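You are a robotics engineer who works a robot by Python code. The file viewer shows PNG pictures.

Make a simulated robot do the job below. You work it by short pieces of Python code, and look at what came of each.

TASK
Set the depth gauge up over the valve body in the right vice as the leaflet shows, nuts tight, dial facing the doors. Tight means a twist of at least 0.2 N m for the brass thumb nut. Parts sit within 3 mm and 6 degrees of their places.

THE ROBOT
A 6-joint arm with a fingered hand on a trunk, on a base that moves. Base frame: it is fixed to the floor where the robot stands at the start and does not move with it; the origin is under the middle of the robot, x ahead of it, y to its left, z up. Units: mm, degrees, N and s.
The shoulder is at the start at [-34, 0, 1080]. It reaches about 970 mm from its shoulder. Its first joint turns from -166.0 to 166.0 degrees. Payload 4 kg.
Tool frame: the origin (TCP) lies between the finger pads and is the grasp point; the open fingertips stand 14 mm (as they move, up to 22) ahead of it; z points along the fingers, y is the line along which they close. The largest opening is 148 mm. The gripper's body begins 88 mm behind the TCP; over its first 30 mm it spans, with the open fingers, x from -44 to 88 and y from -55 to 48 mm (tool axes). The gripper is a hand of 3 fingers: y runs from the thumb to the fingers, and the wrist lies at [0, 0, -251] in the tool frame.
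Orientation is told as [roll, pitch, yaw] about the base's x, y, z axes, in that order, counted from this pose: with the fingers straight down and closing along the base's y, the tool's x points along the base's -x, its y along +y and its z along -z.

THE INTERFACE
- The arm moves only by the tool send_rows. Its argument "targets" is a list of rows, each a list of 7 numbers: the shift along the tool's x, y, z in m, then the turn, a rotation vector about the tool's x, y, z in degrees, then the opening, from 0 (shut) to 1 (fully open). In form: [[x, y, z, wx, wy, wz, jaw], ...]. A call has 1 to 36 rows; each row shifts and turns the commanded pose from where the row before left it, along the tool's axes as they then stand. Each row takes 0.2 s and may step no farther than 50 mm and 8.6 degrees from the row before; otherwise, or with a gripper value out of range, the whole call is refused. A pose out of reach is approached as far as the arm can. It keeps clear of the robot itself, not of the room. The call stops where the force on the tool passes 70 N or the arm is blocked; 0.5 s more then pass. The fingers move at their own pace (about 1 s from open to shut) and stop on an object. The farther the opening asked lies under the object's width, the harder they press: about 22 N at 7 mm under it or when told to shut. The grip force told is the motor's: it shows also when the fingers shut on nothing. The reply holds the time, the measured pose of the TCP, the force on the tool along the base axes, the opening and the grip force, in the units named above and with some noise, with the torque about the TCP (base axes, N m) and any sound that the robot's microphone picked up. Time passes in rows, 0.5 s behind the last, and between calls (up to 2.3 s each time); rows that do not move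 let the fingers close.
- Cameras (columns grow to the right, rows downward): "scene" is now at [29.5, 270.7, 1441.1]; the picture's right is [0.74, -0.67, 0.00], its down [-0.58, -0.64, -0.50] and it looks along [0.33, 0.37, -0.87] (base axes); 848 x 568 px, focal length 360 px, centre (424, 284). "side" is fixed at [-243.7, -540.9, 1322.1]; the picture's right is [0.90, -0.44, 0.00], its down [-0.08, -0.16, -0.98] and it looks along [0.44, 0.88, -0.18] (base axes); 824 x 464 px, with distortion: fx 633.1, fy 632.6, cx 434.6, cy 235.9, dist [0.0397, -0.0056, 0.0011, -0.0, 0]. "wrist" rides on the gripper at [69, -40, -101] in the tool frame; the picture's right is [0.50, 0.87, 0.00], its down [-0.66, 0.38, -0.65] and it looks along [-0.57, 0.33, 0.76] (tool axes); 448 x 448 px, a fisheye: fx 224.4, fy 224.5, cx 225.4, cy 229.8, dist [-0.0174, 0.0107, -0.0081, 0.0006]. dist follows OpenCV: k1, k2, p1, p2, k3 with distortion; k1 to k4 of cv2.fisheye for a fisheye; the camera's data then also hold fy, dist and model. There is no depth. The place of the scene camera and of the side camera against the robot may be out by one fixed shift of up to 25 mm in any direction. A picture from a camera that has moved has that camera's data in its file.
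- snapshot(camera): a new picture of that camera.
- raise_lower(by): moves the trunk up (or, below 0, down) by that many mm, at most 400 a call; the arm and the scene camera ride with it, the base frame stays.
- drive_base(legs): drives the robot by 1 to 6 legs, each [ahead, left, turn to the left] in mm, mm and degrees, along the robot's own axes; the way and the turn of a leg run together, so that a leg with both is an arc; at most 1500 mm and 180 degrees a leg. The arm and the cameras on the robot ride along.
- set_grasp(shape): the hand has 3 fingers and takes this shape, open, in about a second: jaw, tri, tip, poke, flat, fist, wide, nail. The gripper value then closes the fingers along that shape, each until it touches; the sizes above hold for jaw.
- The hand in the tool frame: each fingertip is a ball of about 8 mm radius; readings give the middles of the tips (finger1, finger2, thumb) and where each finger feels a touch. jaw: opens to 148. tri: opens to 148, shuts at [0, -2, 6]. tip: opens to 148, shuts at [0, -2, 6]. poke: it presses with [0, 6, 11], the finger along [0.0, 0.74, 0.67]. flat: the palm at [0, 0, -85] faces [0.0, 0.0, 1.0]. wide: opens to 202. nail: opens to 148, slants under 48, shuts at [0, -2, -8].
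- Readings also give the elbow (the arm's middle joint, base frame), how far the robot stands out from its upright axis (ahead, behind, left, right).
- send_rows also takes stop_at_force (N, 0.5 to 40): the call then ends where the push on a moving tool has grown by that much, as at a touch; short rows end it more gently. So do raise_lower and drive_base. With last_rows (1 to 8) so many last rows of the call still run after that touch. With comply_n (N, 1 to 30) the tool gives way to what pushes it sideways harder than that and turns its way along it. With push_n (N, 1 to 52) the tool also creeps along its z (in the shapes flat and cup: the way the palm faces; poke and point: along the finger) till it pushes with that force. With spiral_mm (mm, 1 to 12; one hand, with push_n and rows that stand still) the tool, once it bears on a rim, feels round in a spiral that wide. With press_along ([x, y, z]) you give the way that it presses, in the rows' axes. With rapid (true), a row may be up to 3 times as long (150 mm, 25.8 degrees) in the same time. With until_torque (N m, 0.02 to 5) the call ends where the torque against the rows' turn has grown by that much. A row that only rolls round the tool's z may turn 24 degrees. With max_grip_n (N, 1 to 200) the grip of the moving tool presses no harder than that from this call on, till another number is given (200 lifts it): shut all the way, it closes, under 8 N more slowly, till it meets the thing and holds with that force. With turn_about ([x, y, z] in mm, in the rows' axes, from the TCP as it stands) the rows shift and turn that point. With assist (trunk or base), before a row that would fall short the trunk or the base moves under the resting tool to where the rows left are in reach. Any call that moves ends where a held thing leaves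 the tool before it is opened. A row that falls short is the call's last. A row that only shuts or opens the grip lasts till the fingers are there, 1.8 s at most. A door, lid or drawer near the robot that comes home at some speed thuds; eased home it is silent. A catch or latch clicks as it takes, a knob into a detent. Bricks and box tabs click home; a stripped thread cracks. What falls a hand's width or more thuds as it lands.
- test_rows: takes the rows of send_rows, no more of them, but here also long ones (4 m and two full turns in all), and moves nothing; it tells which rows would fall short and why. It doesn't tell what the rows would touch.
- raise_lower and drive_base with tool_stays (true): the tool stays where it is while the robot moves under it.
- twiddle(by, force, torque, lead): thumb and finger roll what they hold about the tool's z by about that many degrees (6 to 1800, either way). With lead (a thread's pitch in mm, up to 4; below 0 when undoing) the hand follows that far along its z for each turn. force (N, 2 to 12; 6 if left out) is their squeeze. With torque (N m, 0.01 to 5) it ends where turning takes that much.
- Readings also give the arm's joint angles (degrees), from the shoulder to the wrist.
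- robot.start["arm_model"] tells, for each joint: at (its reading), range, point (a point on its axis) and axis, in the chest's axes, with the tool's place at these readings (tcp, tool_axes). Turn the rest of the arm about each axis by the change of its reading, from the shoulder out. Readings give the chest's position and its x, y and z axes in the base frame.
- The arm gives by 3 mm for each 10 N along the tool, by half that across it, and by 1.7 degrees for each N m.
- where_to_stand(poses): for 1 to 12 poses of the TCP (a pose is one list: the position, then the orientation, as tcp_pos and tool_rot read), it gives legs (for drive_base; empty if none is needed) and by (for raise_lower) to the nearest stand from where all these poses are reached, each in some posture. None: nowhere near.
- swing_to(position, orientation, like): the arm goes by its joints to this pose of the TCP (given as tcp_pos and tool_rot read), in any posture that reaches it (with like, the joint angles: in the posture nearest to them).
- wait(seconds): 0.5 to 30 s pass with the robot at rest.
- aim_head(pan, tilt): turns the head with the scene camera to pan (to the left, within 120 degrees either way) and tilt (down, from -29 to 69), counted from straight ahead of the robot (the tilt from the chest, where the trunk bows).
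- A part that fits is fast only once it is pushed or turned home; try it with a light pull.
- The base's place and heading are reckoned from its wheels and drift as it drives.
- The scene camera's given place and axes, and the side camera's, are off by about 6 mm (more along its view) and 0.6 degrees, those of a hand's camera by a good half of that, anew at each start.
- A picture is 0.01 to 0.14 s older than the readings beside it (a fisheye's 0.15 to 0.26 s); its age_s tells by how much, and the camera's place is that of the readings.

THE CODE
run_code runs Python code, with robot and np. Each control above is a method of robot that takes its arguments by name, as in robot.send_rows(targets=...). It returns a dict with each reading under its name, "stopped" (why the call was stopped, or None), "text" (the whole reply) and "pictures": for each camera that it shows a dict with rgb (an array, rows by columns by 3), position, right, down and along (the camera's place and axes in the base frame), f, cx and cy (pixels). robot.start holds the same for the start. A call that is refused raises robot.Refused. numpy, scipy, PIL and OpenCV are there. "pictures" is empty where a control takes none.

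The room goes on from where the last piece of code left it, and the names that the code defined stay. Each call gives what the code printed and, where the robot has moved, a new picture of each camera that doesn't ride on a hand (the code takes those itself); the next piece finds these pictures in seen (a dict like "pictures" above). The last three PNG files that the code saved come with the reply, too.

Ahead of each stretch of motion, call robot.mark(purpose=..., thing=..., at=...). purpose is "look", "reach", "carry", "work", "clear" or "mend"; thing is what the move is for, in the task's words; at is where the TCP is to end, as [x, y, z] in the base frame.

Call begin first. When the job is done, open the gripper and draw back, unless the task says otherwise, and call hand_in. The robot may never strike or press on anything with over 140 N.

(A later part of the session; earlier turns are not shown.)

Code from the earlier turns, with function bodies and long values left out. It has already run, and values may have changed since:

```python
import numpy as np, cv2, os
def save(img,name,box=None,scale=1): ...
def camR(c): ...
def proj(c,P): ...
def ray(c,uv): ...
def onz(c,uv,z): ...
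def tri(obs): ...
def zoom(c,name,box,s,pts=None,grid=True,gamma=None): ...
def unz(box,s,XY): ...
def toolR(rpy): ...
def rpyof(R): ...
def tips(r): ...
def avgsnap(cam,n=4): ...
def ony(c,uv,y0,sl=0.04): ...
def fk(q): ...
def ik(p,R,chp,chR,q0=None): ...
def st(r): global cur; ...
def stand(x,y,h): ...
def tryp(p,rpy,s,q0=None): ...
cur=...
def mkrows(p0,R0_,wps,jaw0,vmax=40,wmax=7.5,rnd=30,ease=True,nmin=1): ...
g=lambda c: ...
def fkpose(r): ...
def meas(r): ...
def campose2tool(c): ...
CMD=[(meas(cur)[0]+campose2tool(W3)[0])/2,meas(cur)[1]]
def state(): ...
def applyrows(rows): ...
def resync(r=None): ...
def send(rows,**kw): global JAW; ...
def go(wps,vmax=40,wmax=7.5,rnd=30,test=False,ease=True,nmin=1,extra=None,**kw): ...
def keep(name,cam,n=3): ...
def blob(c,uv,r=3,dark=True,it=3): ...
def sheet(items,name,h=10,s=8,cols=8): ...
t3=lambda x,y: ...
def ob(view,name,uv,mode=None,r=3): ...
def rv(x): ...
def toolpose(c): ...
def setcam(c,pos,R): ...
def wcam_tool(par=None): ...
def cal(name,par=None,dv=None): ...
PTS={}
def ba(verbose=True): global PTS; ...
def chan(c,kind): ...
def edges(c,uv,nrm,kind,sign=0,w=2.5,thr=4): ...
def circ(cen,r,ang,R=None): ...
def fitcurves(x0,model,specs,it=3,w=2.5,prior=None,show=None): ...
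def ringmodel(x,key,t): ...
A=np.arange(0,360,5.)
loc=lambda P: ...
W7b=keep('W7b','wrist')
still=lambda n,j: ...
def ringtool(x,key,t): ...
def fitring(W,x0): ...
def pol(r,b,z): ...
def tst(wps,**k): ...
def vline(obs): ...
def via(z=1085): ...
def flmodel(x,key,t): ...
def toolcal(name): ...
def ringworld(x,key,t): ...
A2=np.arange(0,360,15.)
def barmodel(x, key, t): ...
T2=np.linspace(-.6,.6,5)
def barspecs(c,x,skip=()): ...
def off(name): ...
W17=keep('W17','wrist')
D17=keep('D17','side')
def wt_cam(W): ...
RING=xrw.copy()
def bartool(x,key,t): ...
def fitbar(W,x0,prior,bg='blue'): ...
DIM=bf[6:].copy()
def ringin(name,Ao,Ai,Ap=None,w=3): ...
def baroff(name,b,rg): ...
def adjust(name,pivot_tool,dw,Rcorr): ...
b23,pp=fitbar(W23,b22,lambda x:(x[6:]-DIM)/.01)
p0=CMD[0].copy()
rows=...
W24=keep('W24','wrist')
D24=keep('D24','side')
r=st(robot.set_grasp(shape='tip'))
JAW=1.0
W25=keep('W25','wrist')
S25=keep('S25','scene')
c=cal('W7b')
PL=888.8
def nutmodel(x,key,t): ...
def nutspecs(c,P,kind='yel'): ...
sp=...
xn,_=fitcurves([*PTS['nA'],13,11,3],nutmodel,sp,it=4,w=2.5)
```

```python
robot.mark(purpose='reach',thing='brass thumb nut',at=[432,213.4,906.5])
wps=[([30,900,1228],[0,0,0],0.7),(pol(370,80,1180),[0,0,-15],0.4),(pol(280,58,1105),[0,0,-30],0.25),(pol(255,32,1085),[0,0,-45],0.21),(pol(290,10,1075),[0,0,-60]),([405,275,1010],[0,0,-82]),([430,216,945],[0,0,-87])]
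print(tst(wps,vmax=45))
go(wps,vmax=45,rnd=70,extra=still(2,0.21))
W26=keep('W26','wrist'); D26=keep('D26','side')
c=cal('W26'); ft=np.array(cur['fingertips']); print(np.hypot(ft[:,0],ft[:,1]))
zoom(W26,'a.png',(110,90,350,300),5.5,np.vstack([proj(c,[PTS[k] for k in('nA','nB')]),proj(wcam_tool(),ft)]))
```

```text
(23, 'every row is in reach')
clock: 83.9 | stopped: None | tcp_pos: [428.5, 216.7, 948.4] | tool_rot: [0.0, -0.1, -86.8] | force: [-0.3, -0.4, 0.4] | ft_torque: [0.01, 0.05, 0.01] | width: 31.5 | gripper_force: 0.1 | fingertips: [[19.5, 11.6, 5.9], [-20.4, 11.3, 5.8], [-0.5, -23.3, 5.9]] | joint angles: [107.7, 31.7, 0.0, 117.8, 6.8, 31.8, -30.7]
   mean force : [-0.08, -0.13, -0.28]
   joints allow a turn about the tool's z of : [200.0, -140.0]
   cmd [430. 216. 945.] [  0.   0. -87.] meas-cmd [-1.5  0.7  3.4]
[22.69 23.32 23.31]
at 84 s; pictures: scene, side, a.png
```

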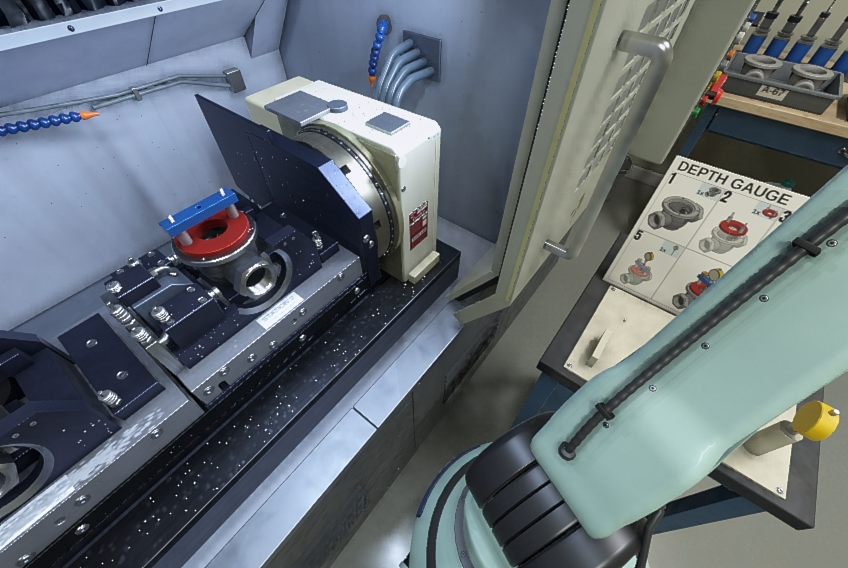

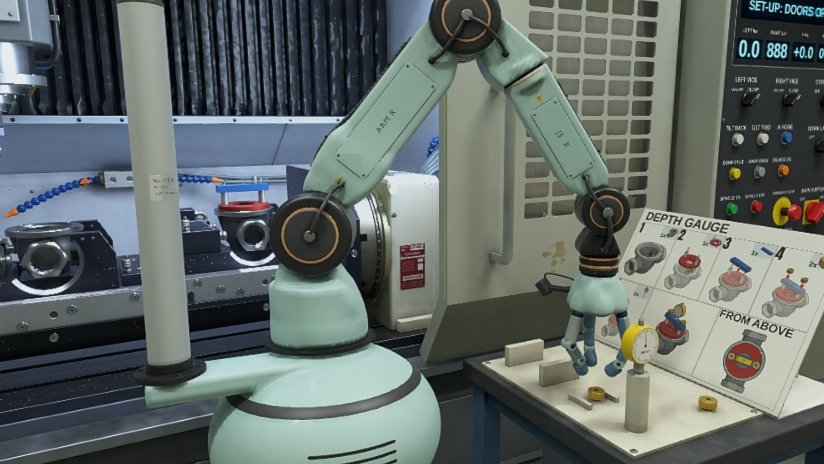

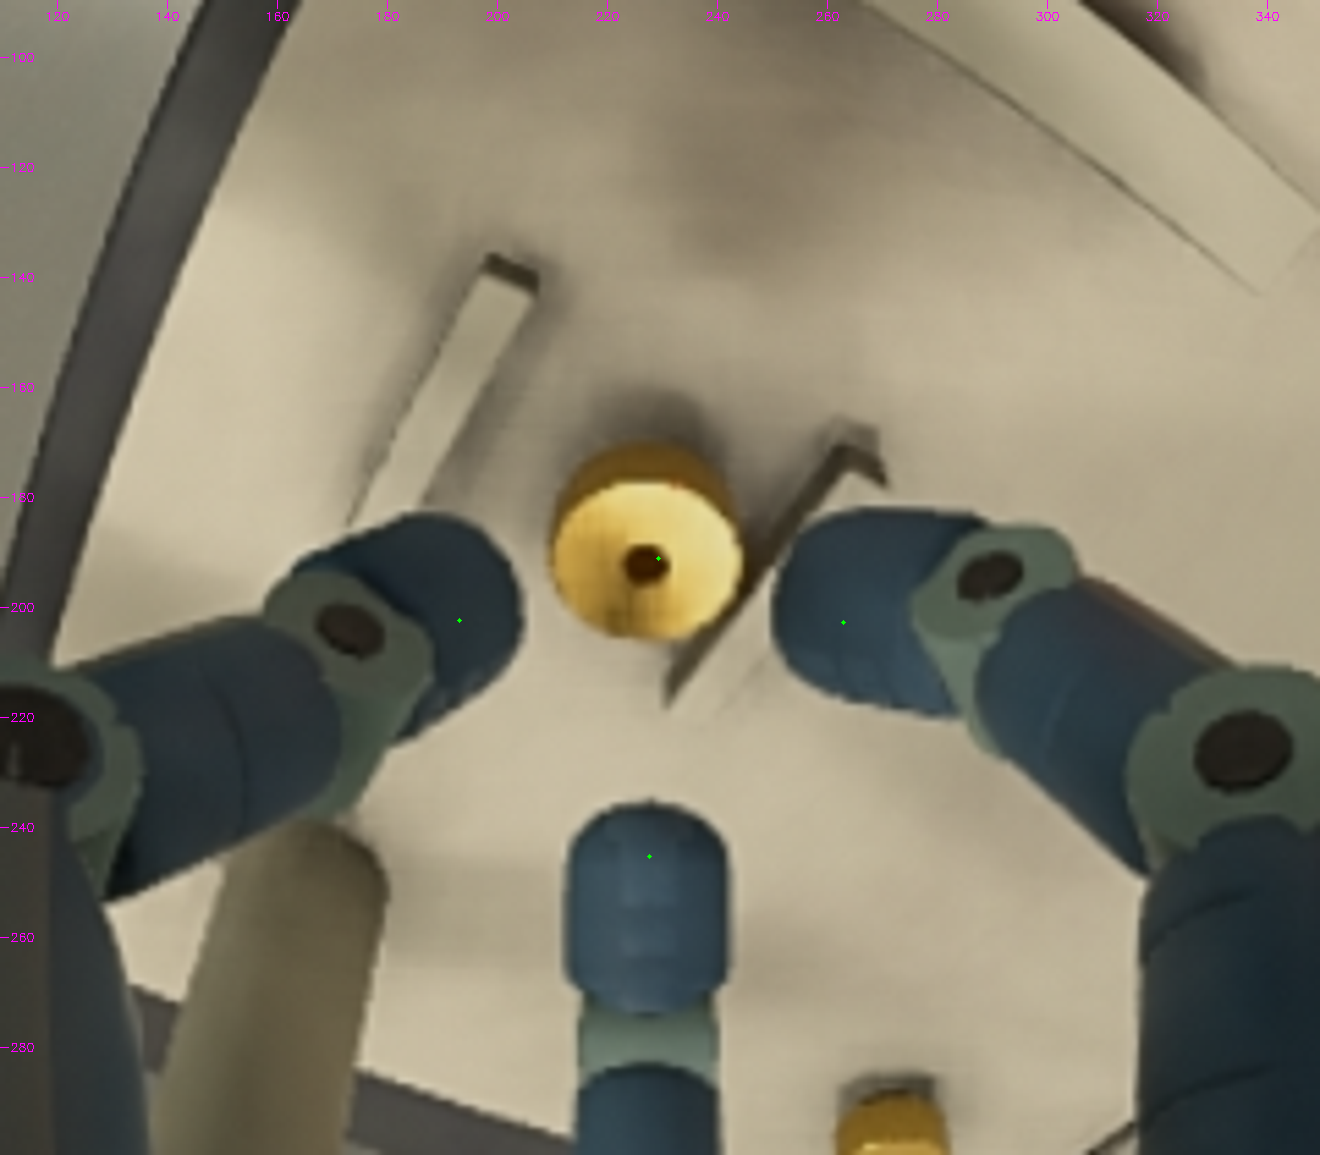

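```python
def fitnut(c,P0,zsig=0.5,w=3.5,quiet=False):
    x,D=fitcurves([*P0,12.76,11.8,3.0],nutmodel,nutspecs(c,P0),it=4,w=w,prior=lambda x:np.r_[(x[2]-P0[2])/zsig,(x[3]-12.76)/.05,(x[4]-11.8)/.3,(x[5]-3)/.1])
    return x
P0=onz(c,blob(W26,(227,192.3),6,'r'),903.4); xn=fitnut(c,P0)
o=off('W26'); print(P0,o)
tg=np.array([xn[0]-0.5,xn[1],905.7])
go([(np.r_[tg[:2],925]-o,[0,0,-87.2])],vmax=14,ease=True,extra=None)
go([(tg-o,None)],vmax=4,stop_at_force=3)
W27=keep('W27','wrist'); c=cal('W27'); print(toolcal('W27')[0],tips(cur))
zoom(W27,'a.png',(150,150,310,290),8,np.vstack([proj(c,nutmodel(xn,'t',A2)),proj(wcam_tool(),cur['fingertips'])]))
```

```text
fit [431.59 211.95 903.83  12.8   11.85   3.13] +- [0.2  0.3  0.59 0.06 0.2  0.06] ['16:0.18', '13:0.08', '24:0.10', '14:0.15']
[431.63 211.05 903.4 ] [-0.79  0.86  2.84]
clock: 84.7 | stopped: None | tcp_pos: [431.0, 211.7, 926.2] | tool_rot: [0.0, 0.0, -87.2] | force: [0.5, 0.3, -0.3] | ft_torque: [-0.01, 0.03, 0.01] | width: 31.5 | gripper_force: 0.1 | fingertips: [[19.5, 11.6, 5.9], [-20.4, 11.3, 5.8], [-0.5, -23.3, 5.9]] | joint angles: [108.0, 35.0, 0.0, 117.1, 7.4, 29.3, -31.2]
   joints allow a turn about the tool's z of : [200.0, -140.0]
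   cmd [431.88 211.09 922.16] [  0.    0.  -87.2] meas-cmd [-0.88  0.61  4.04]
clock: 86.6 | stopped: None | tcp_pos: [430.7, 211.5, 906.4] | tool_rot: [-0.1, 0.0, -87.3] | force: [1.0, 0.7, 1.1] | ft_torque: [-0.02, 0.05, -0.02] | width: 32.2 | gripper_force: 0.1 | fingertips: [[19.8, 11.0, 5.1], [-20.4, 11.3, 5.8], [0.1, -23.2, 4.6]] | joint angles: [107.9, 37.5, 0.0, 117.1, 7.9, 26.8, -31.7]
   touch : [None, None, [0.1, -29.2, 10.2]]
   joints allow a turn about the tool's z of : [200.0, -140.0]
   cmd [431.88 211.09 902.86] [  0.    0.  -87.2] meas-cmd [-1.18  0.41  3.54]
[431.46 212.14 906.82] [[440.75 231.8  901.28]
 [442.94 191.65 900.58]
 [407.51 210.51 901.84]]
at 87 s; pictures: scene, side, a.png
```

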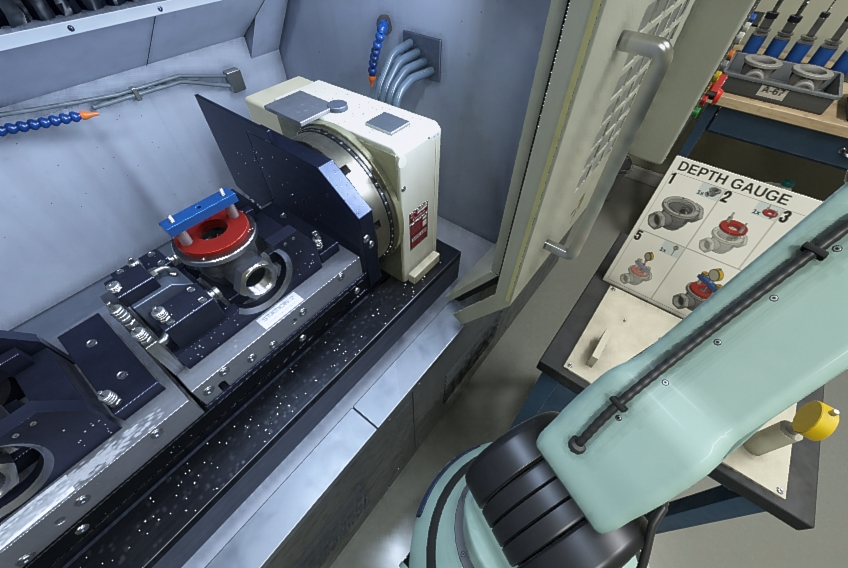

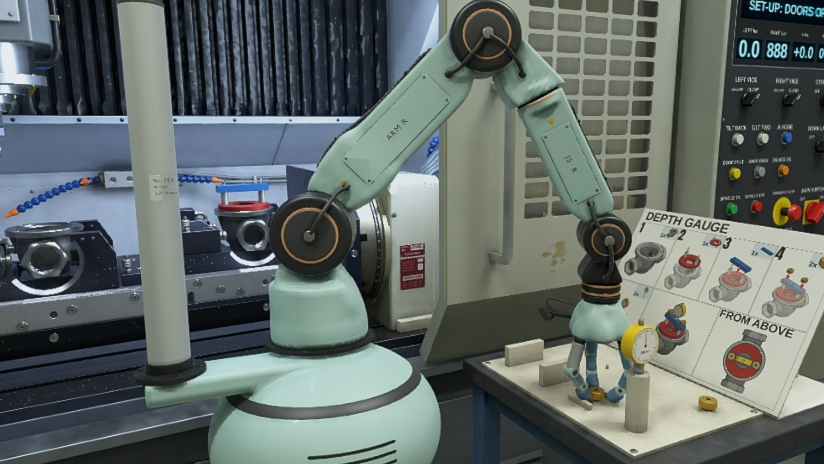

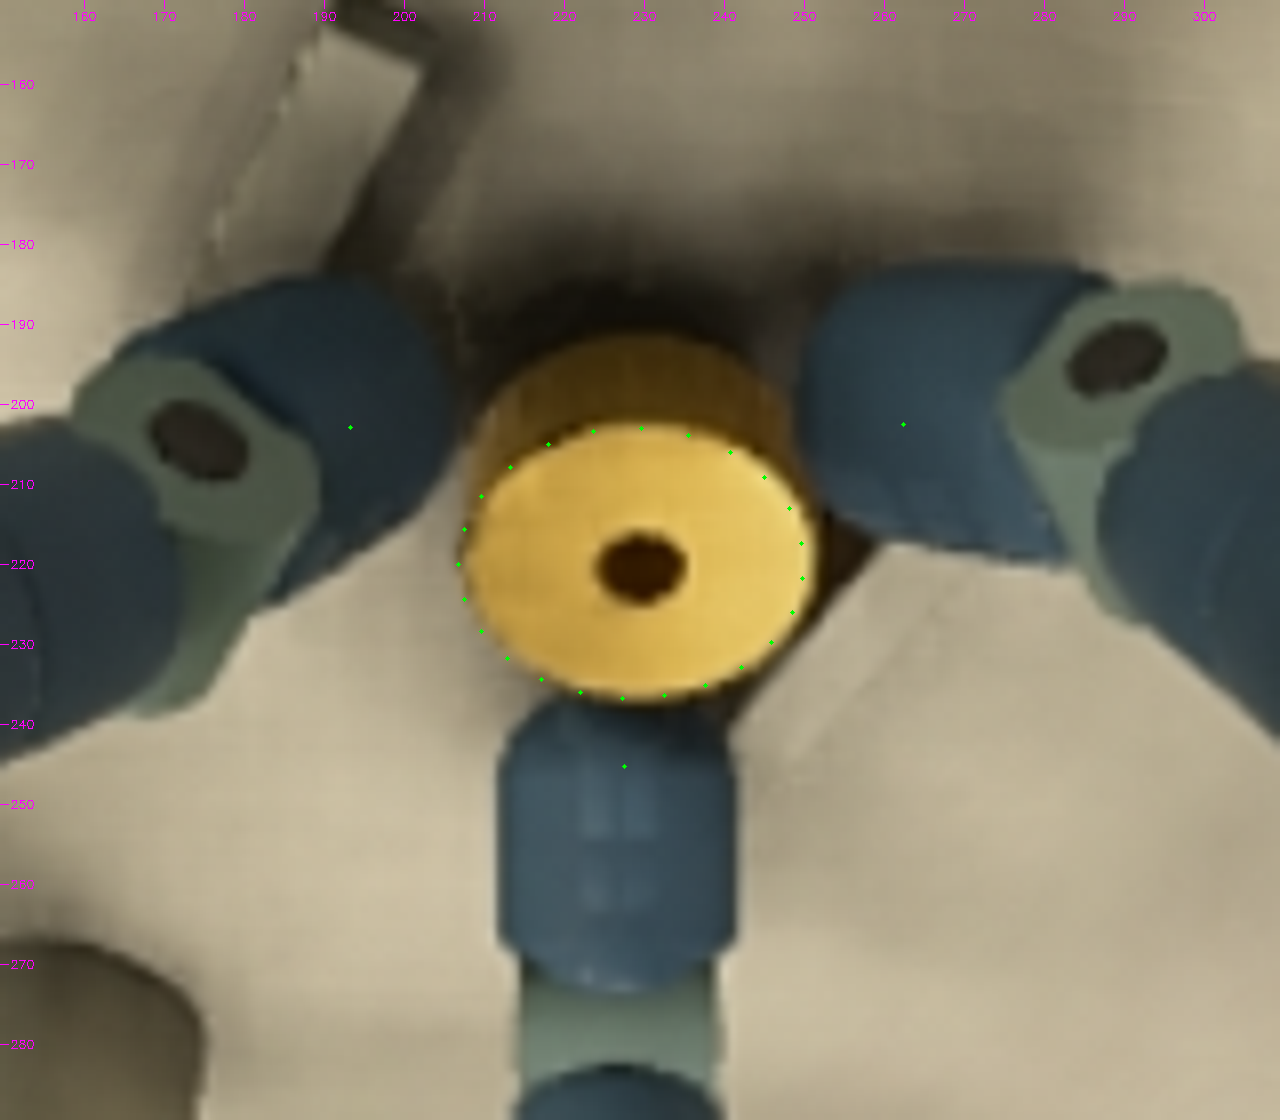

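```python
send([[0,0.0003,0.0005,0,0,0,0.183],[0,0,0.001,0,0,0,0.183],[0,0,0.001,0,0,0,0.183]]+still(3,0.08),max_grip_n=7)
W28=keep('W28','wrist'); c=cal('W28'); print(toolcal('W28')[0],tips(cur))
zoom(W28,'a.png',(150,150,310,290),8,np.vstack([proj(c,nutmodel(xn,'t',A2)),proj(wcam_tool(),cur['fingertips'])]))
```

```text
clock: 88.1 | stopped: None | tcp_pos: [431.3, 211.4, 904.7] | tool_rot: [0.0, 0.0, -87.3] | force: [0.2, 0.4, 3.0] | ft_torque: [0.04, 0.05, 0.01] | width: 28.2 | gripper_force: 7.4 | fingertips: [[16.9, 9.5, 3.4], [-15.6, 8.8, 4.9], [0.1, -19.0, 3.9]] | joint angles: [107.9, 37.7, 0.0, 117.1, 8.0, 26.6, -31.8]
   mean force : [-0.23, 0.34, 3.21]
   touch : [[11.1, 6.0, 4.3], [-10.2, 6.3, 4.7], [0.0, -13.5, 4.3]]
   joints allow a turn about the tool's z of : [200.0, -140.0]
   cmd [432.18 211.11 900.36] [  0.    0.  -87.2] meas-cmd [-0.88  0.29  4.34]
[431.12 211.31 904.83] [[439.99 228.73 901.3 ]
 [440.83 196.23 899.8 ]
 [412.32 210.6  900.8 ]]
at 88 s; pictures: scene, side, a.png
```

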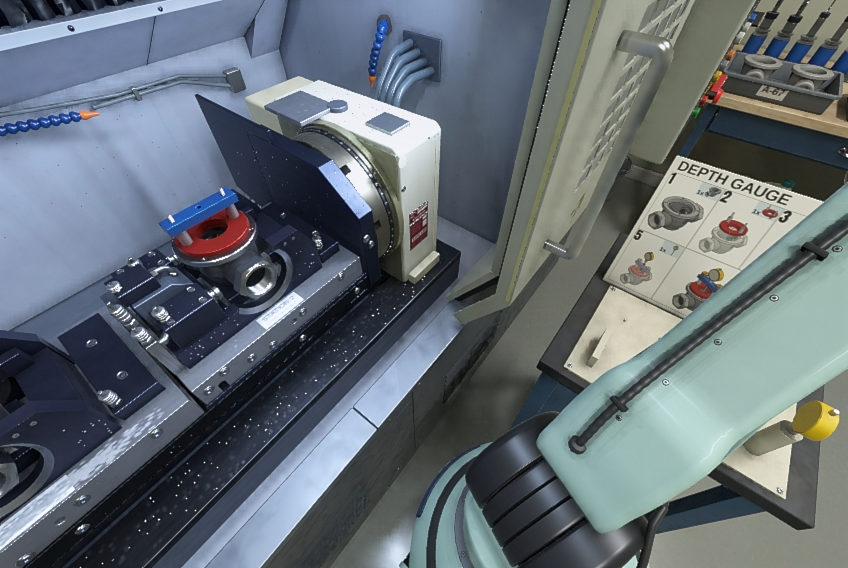

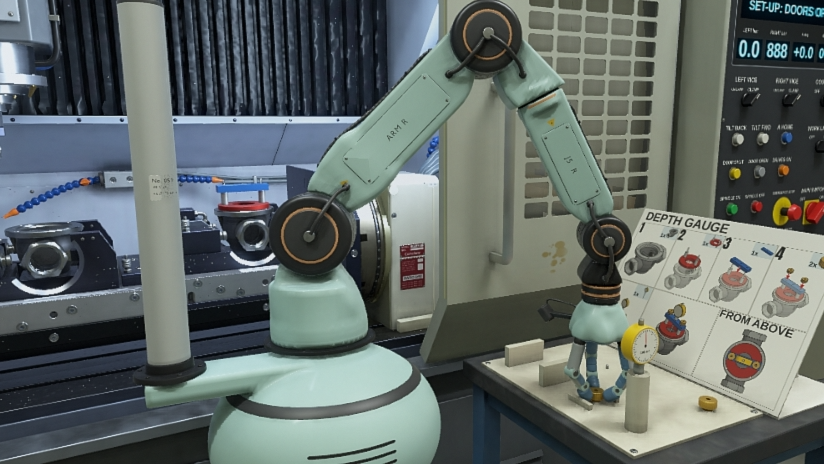

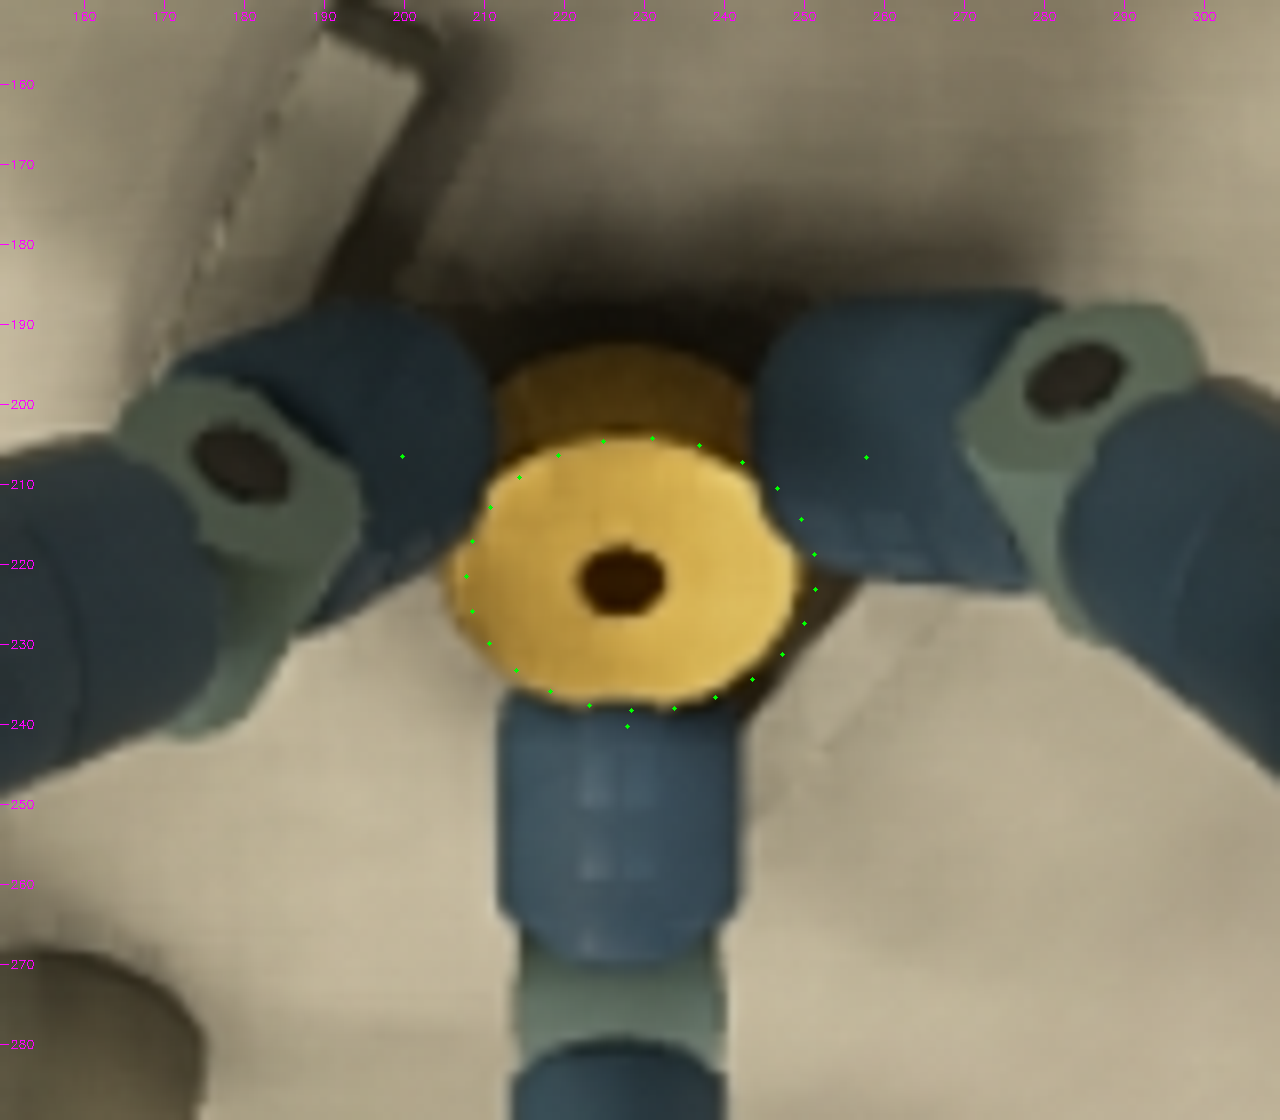

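```python
def nuttool(x,key,t):
    R=rv([x[3],x[4],0]); r,dz={'t':(x[5],0),'b':(x[5],x[6]),'h':(x[7],0)}[key]; return circ(x[:3]+R@[0,0,dz],r,t,R)
def fitnuthand(W,x0,prior):
    c=wt_cam(W); AA=np.arange(0,360,5.); near=lambda a,w:AA[np.abs((AA-a+180)%360-180)<w]
    sp=[(c,'t',near(-30,38),'r',0),(c,'t',np.r_[near(90,30),near(210,30)],'yel',0),(c,'b',near(-30,36),'yel',0),(c,'h',A2,'r',0)]
    x,D=fitcurves(x0,nuttool,sp,it=4,w=3,prior=prior)
    return x,np.vstack([proj(c,nuttool(x,k,A2)) for k in'tbh'])
p,R=toolcal('W28'); up=R.T@np.array([0,0,-1.]); rx,ry=np.degrees(-up[1]),np.degrees(up[0])
n28,_=fitnuthand(W28,[0,0,1.3,rx,ry,12.76,11.8,3.1],lambda x:np.r_[(x[3]-rx)/.1,(x[4]-ry)/.1,(x[5]-12.8)/.03])
NDIM=n28[5:].copy()
robot.mark(purpose='carry',thing='brass thumb nut',at=[-28,994,1212])
p0=CMD[0]
go([(p0+[0,0,25],None),(p0+[-6,18,65],None)],vmax=16,rnd=15,extra=still(1,JAW))
W29=keep('W29','wrist'); D29=keep('D29','side')
n29,pp=fitnuthand(W29,n28,lambda x:(x[5:]-NDIM)/.01)
zoom(W29,'a.png',(180,175,280,265),12,pp)
u=proj(cal('D29'),[cur['tcp_pos']])[0]; zoom(D29,'b.png',(int(u[0])-30,int(u[1])-25,int(u[0])+30,int(u[1])+25),18)
```

```text
fit [-0.27 -0.51  1.35  0.05  0.   12.8  12.28  3.21] +- [0.27 0.17 0.39 0.1  0.1  0.03 0.16 0.05] ['15:0.10', '22:0.10', '15:0.10', '24:0.10']
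clock: 89.8 | stopped: None | tcp_pos: [425.4, 228.4, 968.0] | tool_rot: [0.0, 0.0, -87.3] | force: [0.0, -0.2, -0.6] | ft_torque: [-0.03, 0.02, 0.02] | width: 28.2 | gripper_force: 6.9 | fingertips: [[16.9, 9.5, 3.4], [-15.6, 8.8, 4.9], [0.1, -19.0, 3.9]] | joint angles: [106.5, 28.4, 0.0, 118.9, 6.5, 33.9, -28.6]
   touch : [[11.8, 6.2, 4.1], [-10.0, 6.4, 5.5], [-0.3, -12.7, 4.1]]
   joints allow a turn about the tool's z of : [200.0, -140.0]
   cmd [426.18 229.11 965.36] [  0.    0.  -87.2] meas-cmd [-0.78 -0.71  2.64]
fit [-1.29 -0.09  3.21 -1.05  0.28 12.8  12.28  3.21] +- [0.18 0.11 0.27 0.52 0.44 0.01 0.01 0.01] ['15:0.18', '22:0.10', '15:0.11', '24:0.10']
at 90 s; pictures: scene, side, a.png, b.png
```

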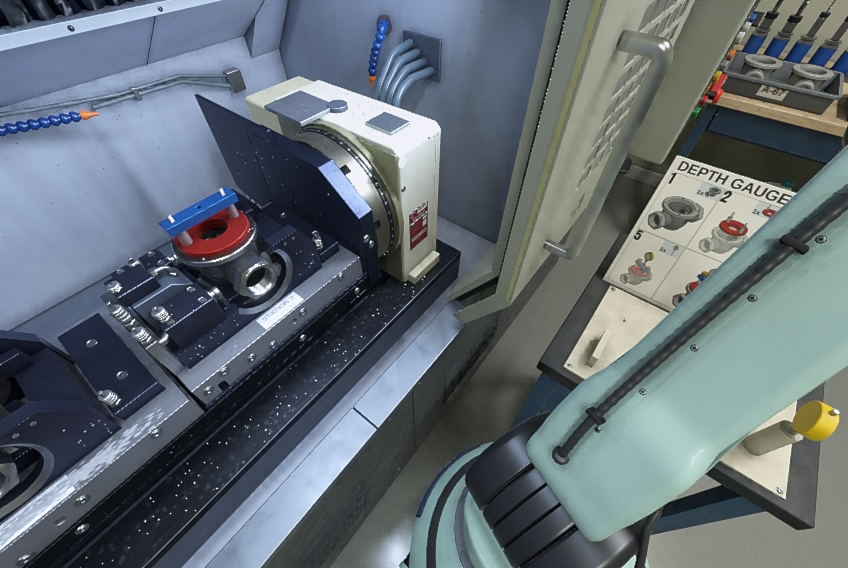

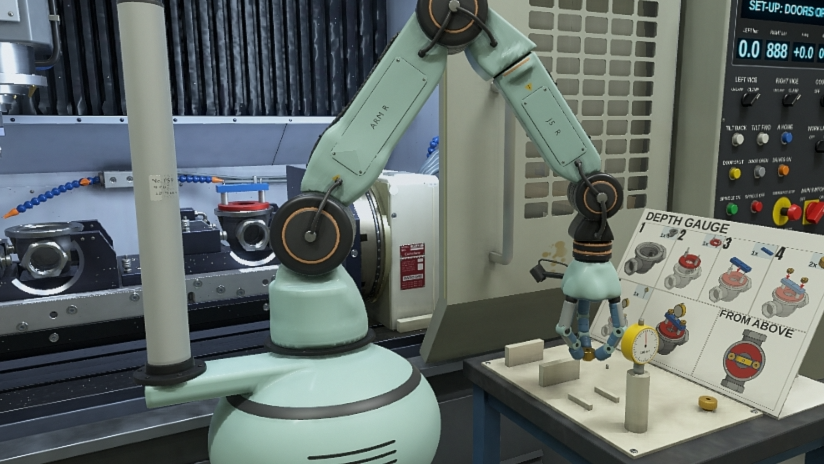

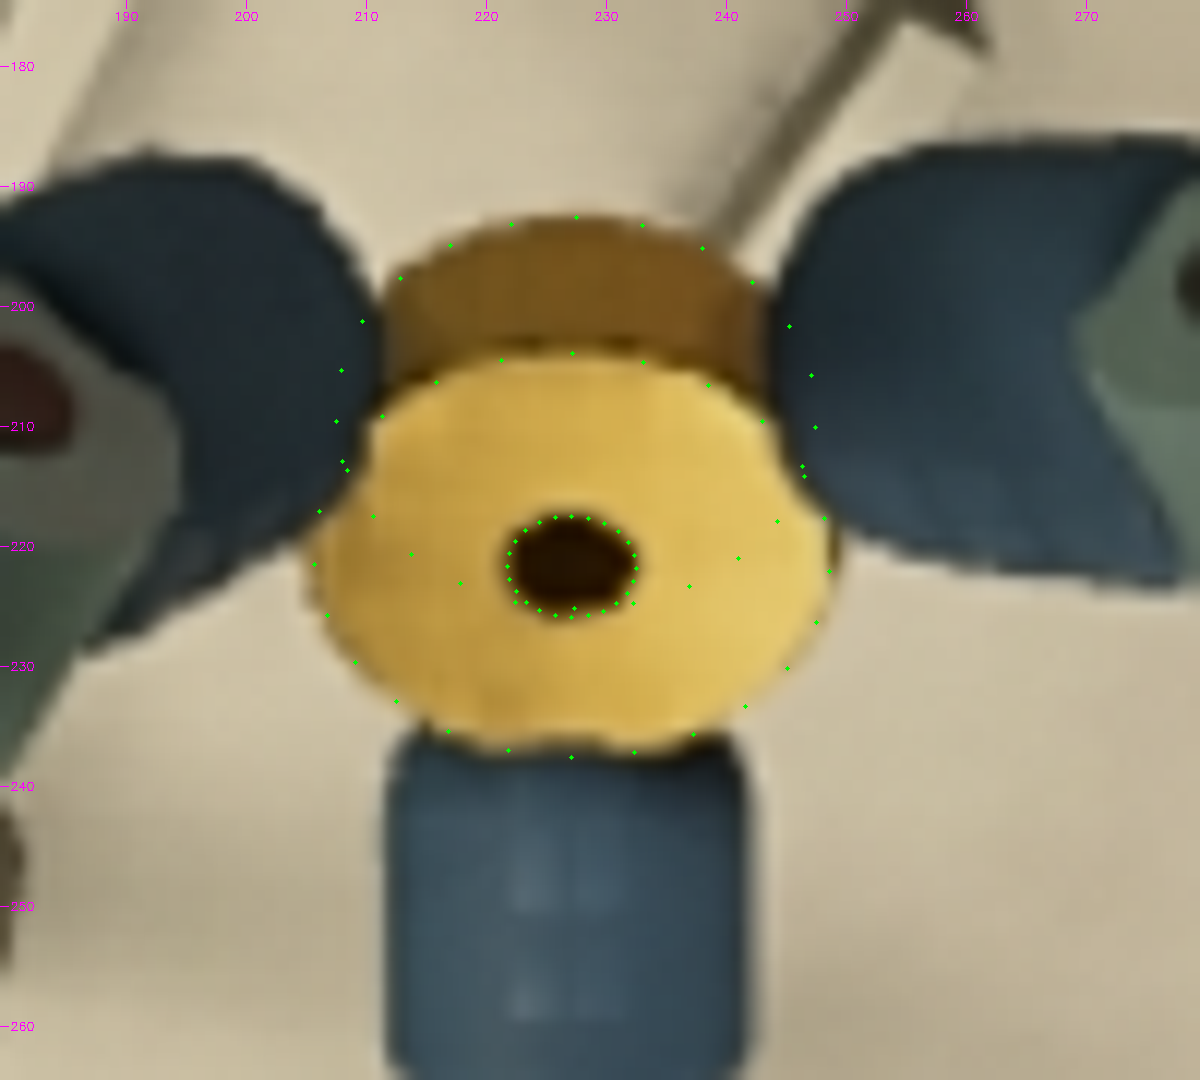

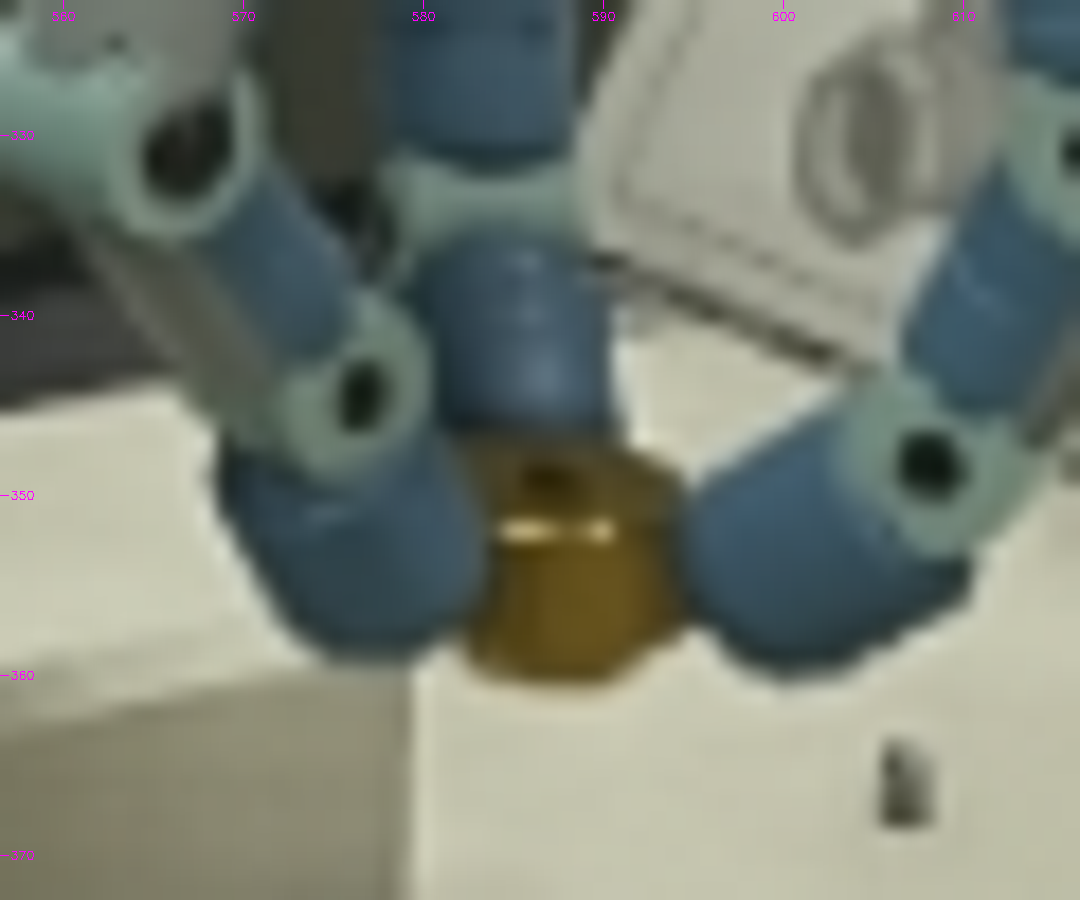

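```python
wps=[([395,300,1030],[0,0,-78]),(pol(290,10,1080),[0,0,-60]),(pol(255,32,1085),[0,0,-45]),(pol(280,58,1105),[0,0,-30]),(pol(370,83,1190),[0,0,-15]),([-10,900,1240],[0,0,0]),([-28,994.5,1235],[0,0,3])]
print(tst(wps,vmax=40))
go(wps,vmax=40,rnd=70,extra=still(2,JAW))
W30=keep('W30','wrist'); S30=keep('S30','scene')
n30,pp=fitnuthand(W30,n28,lambda x:np.r_[(x[5:]-NDIM)/.01,(x[2]-1.5)/.15])
zoom(W30,'a.png',(140,110,320,290),7,np.vstack([pp]+[proj(cal('W30'),ringworld(RING,k,A if k in'oi' else A2)) for k in('o','tL','tR')]))
```

```text
(26, 'every row is in reach')
clock: 96.2 | stopped: None | tcp_pos: [-28.8, 994.4, 1237.2] | tool_rot: [-0.3, 0.2, 3.0] | force: [-0.5, 0.5, -0.4] | ft_torque: [-0.04, 0.0, -0.01] | width: 26.2 | gripper_force: 7.4 | fingertips: [[17.3, 9.6, 5.2], [-15.1, 9.7, 5.5], [-0.3, -18.9, 5.1]] | joint angles: [-8.8, 38.6, 0.0, 42.8, -0.3, 95.1, 1.8]
   mean force : [-0.15, -0.24, -0.55]
   touch : [[12.6, 6.1, 5.1], [-10.4, 5.7, 4.8], [-0.1, -12.6, 5.1]]
   joints allow a turn about the tool's z of : [170.0, -170.0]
   cmd [ -28.   994.5 1235. ] [0. 0. 3.] meas-cmd [-0.8 -0.1  2.2]
fit [ 0.23 -0.83  1.59 -3.76 -2.97 12.8  12.28  3.2 ] +- [0.11 0.08 0.16 0.68 0.54 0.01 0.01 0.01] ['15:0.21', '22:0.30', '14:0.10', '24:0.10']
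at 96 s; pictures: scene, side, a.png
```

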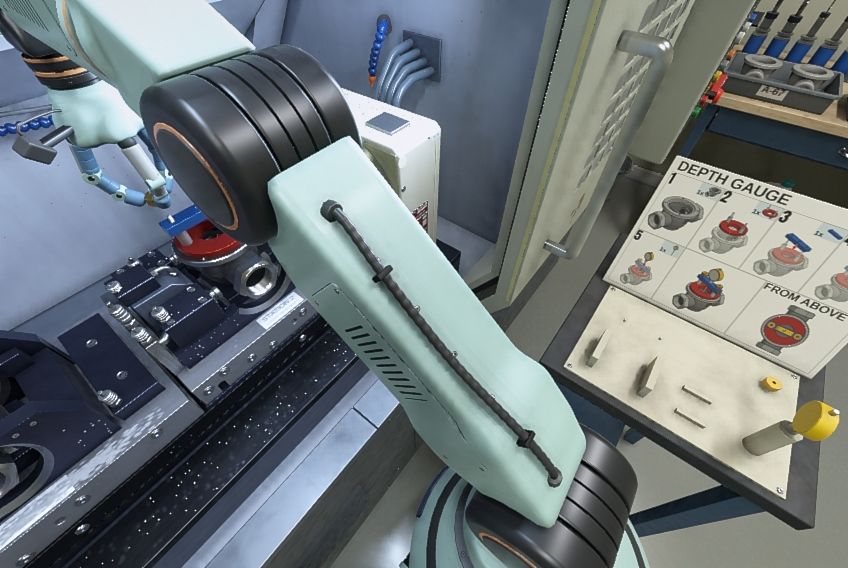

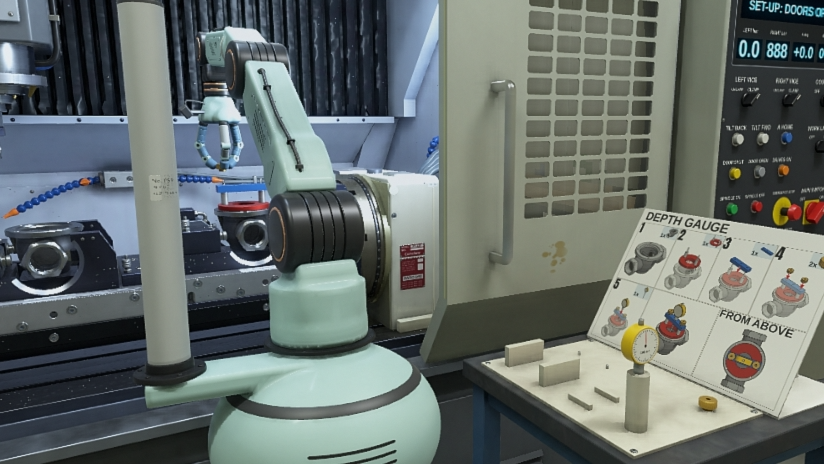

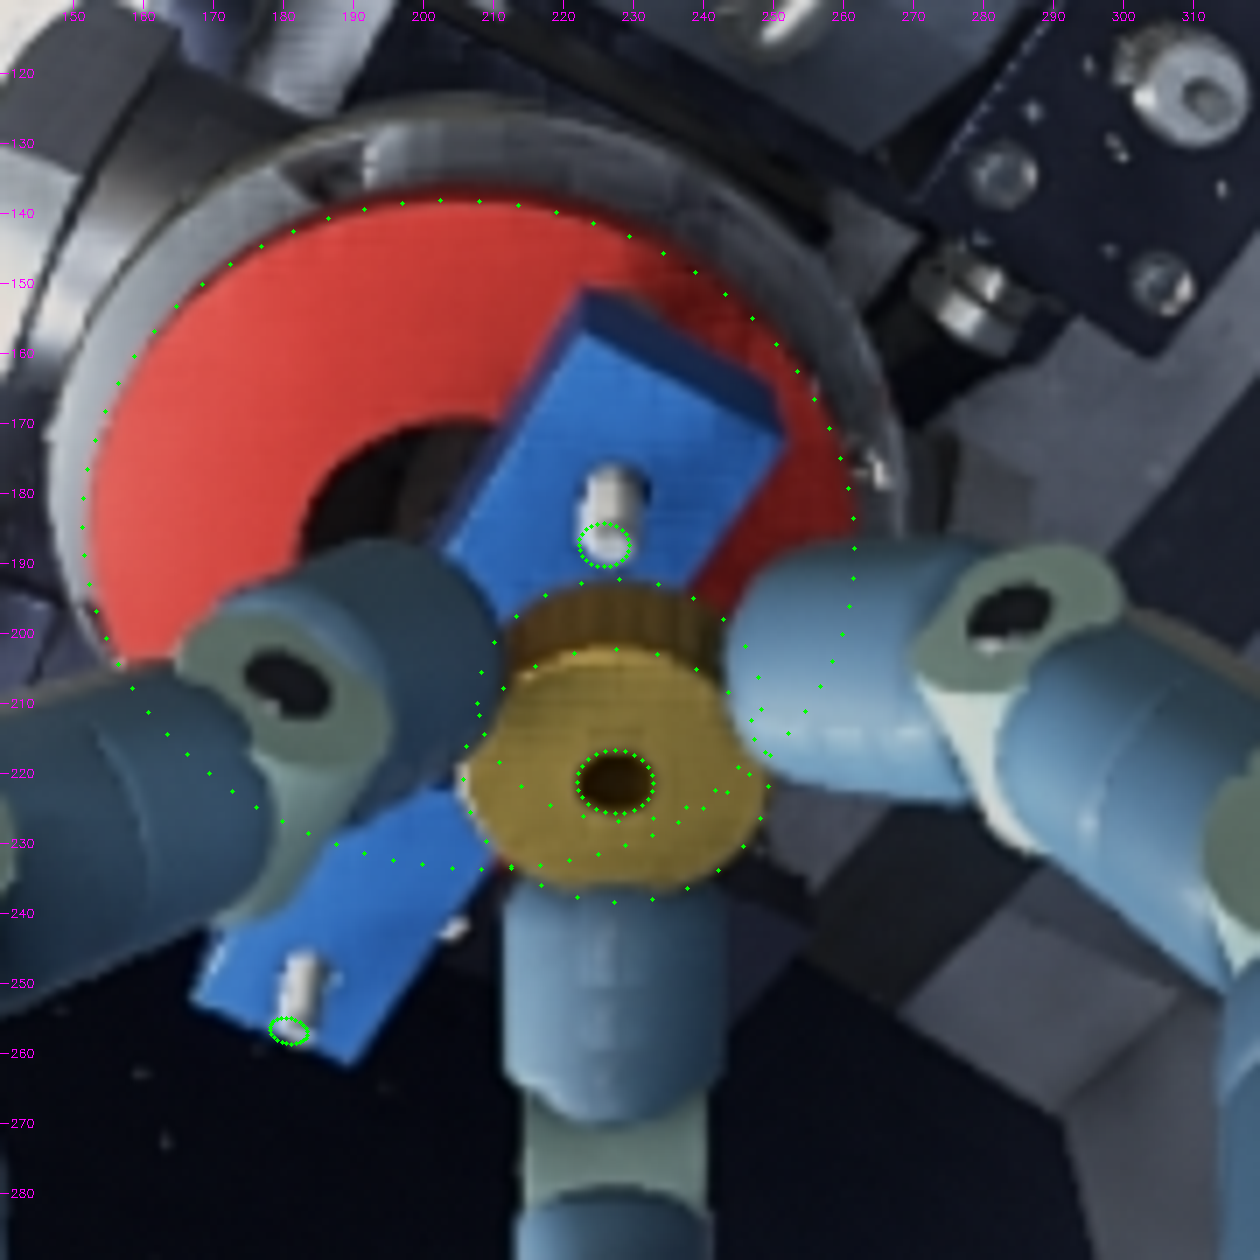

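```python
n30,pp=fitnuthand(W30,n28,lambda x:np.r_[(x[5:]-NDIM)/.01,(x[2]-1.5)/.15,x[3:5]/.15])
rg,pe=ringin('W30',np.arange(110,320,3.),np.arange(215,300,5.))
c=cal('W30')
def barworld(x,key,t):
    t=np.asarray(t,float); R=rv([0,0,x[3]])
    if key=='h2': return circ(x[:3],4.4,t)
    a,b=57.6,12.78; k=key[:2]
    P={'y+':np.stack([t*a,0*t+b,0*t],1),'y-':np.stack([t*a,0*t-b,0*t],1),'x+':np.stack([0*t+a,t*b,0*t],1),'x-':np.stack([0*t-a,t*b,0*t],1)}[k]
    return x[:3]+P@R.T
def barin(name,x0,segs,zs=0.5,w=3):
    c=cal(name); x,D=fitcurves(x0,barworld,[(c,k,t,ch,0) for k,t,ch in segs],it=4,w=w,prior=lambda x:np.r_[(x[2]-x0[2])/zs,(x[3]-x0[3])/.3])
    return x,np.vstack([d[3] for d in D])
ls=np.linspace
rg25,_=ringin('W25',np.r_[np.arange(200,350,3.),np.arange(30,150,3.)],np.arange(215,330,5.))
bw25,_=barin('W25',[*rg25[:2],rg25[2]+44,3.1],[('y-',ls(-.9,.9,20),'b'),('y+',ls(-.9,.9,20),'blue'),('x-',T2,'b'),('x+',T2,'b'),('h2',A2,'b')],zs=1)
print('bar-ring',bw25[:3]-rg25[:3])
bw30,pb=barin('W30',np.r_[rg[:3]+bw25[:3]-rg25[:3],bw25[3]],[('y-',np.r_[ls(-.95,-.4,10)],'b'),('y+',np.r_[ls(-.95,-.55,8),ls(.45,.95,8)],'blue'),('x-',T2,'b'),('x+',T2,'b')],zs=.3)
print('bar-ring',bw30[:3]-rg[:3])
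def studs(rg): return [rg[:3]+rv([0,0,rg[5]])@[s*43,0,56.3] for s in(-1,1)]
p,R=toolcal('W30'); nb=p+R@(n30[:3]+[0,0,16]); print('nut bottom',nb,'stud',studs(rg)[0],studs(rg)[0]-nb, 'tool axis',np.degrees(R[:2,2]))
zoom(W30,'a.png',(205,160,255,200),24,np.vstack([proj(c,ringworld(rg,'tL',A2)),proj(c,circ(studs(rg)[0]-[0,0,12.3],3,A2))]))
```

```text
fit [ 0.23 -0.72  1.54 -1.2  -1.86 12.8  12.28  3.2 ] +- [0.1  0.08 0.14 0.72 0.57 0.01 0.01 0.01] ['15:0.71', '22:0.11', '14:0.36', '24:0.12']
fit [  14.49  996.46 1140.83    0.03   -0.22    3.12] +- [0.15 0.07 0.36 0.15 0.28 0.15] ['64:0.20', '17:0.51']
fit [  13.93  997.01 1141.29   -0.38   -0.14    3.12] +- [0.1  0.06 0.2  0.23 0.18 0.15] ['85:0.10', '23:0.39']
fit [  13.46  996.77 1187.12    2.96] +- [0.12 0.1  0.25 0.09] ['20:0.20', '20:0.20', '5:0.20', '5:0.00', '24:0.35']
bar-ring [-0.47 -0.24 45.83]
fit [  13.93  996.37 1186.62    3.34] +- [0.15 0.1  0.23 0.09] ['9:0.10', '15:0.10', '5:0.00', '5:0.19']
bar-ring [-0.56 -0.09 45.79]
nut bottom [ -27.83  994.5  1219.62] stud [ -28.45  994.12 1197.13] [ -0.62  -0.38 -22.5 ] tool axis [-0.22 -0.29]
at 96 s; pictures: a.png
```

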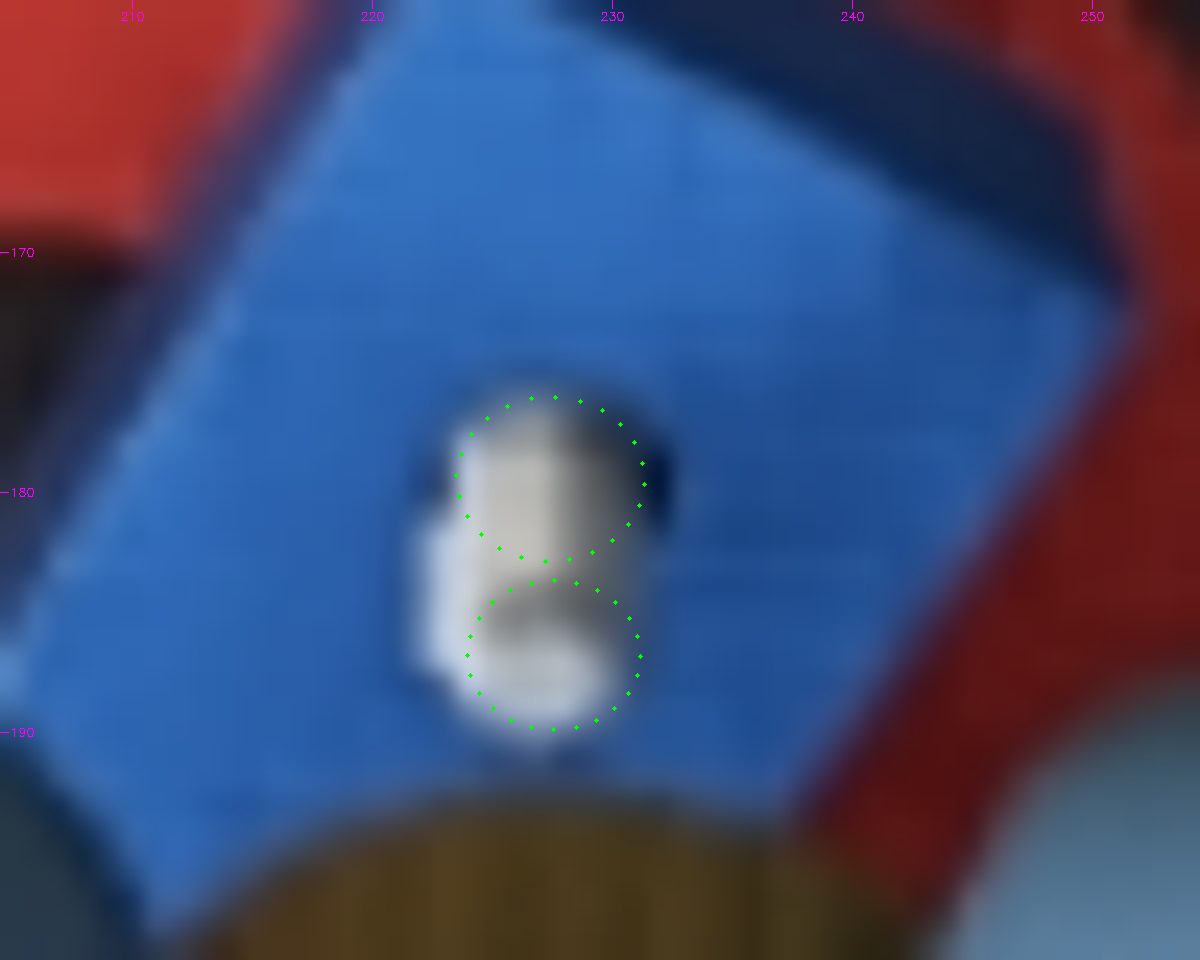

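```python
p0=CMD[0].copy(); dd=np.array([-0.3,-0.7,0])
Rn=toolR([0.25,-0.2,3])
rows=mkrows(p0,CMD[1],[(p0+dd+[0,0,-18],Rn,JAW)],JAW,vmax=4.5,ease=False)+mkrows(p0+dd+[0,0,-18],Rn,[(p0+dd+[0,0,-30],Rn,JAW)],JAW,vmax=1.2,ease=False)
send(rows,stop_at_force=2.0)
W31=keep('W31','wrist'); S31=keep('S31','scene'); D31=keep('D31','side')
n31,pp=fitnuthand(W31,n30,lambda x:np.r_[(x[5:]-NDIM)/.01,(x[2]-1.5)/.15,x[3:5]/.15])
rg,pe=ringin('W31',np.arange(120,305,3.),np.arange(225,290,5.))
p,R=toolcal('W31'); nb=p+R@(n31[:3]+[0,0,16]); print('nut bottom',nb,'stud',studs(rg)[0],studs(rg)[0]-nb, 'tool axis',np.degrees(R[:2,2]))
zoom(W31,'a.png',(130,110,320,290),6.5,np.vstack([pp,pe]))
zoom(S31,'b.png',(135,180,215,250),14)
zoom(D31,'c.png',(200,155,260,205),20)
```

```text
clock: 99.9 | stopped: stopped in row 15: the force on the tool changed by as much as was asked; the commanded pose now lies on the row's line, as far along as the tool got | tcp_pos: [-28.9, 994.7, 1209.7] | tool_rot: [0.0, -0.2, 3.0] | force: [-0.7, 0.3, -2.0] | ft_torque: [-0.02, 0.03, -0.02] | width: 26.2 | gripper_force: 6.6 | fingertips: [[18.0, 9.0, 4.6], [-15.1, 9.7, 5.5], [-0.3, -18.9, 5.1]] | joint angles: [-8.9, 37.2, 0.0, 49.9, -0.7, 89.1, 2.1]
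   touch : [[12.3, 6.2, 4.7], [-10.4, 5.9, 5.4], [0.3, -13.2, 5.2]]
   joints allow a turn about the tool's z of : [170.0, -170.0]
   stopped in row 15 : the force on the tool changed by as much as was asked; the commanded pose now lies on the row's line, as far along as the tool got
   resynced [ -28.85  995.22 1209.84]
fit [ 0.33 -0.75  1.6  -0.52 -1.3  12.8  12.28  3.2 ] +- [0.13 0.09 0.17 0.64 0.62 0.01 0.01 0.01] ['15:0.60', '21:0.29', '15:0.31', '24:0.11']
fit [  12.97  996.21 1142.85    0.07    0.01    3.12] +- [0.15 0.06 0.4  0.17 0.14 0.15] ['51:0.10', '8:0.63']
nut bottom [ -29.1   994.46 1192.24] stud [ -29.96  993.87 1199.15] [-0.86 -0.59  6.91] tool axis [0.14 0.  ]
at 100 s; pictures: scene, side, a.png, b.png, c.png
```

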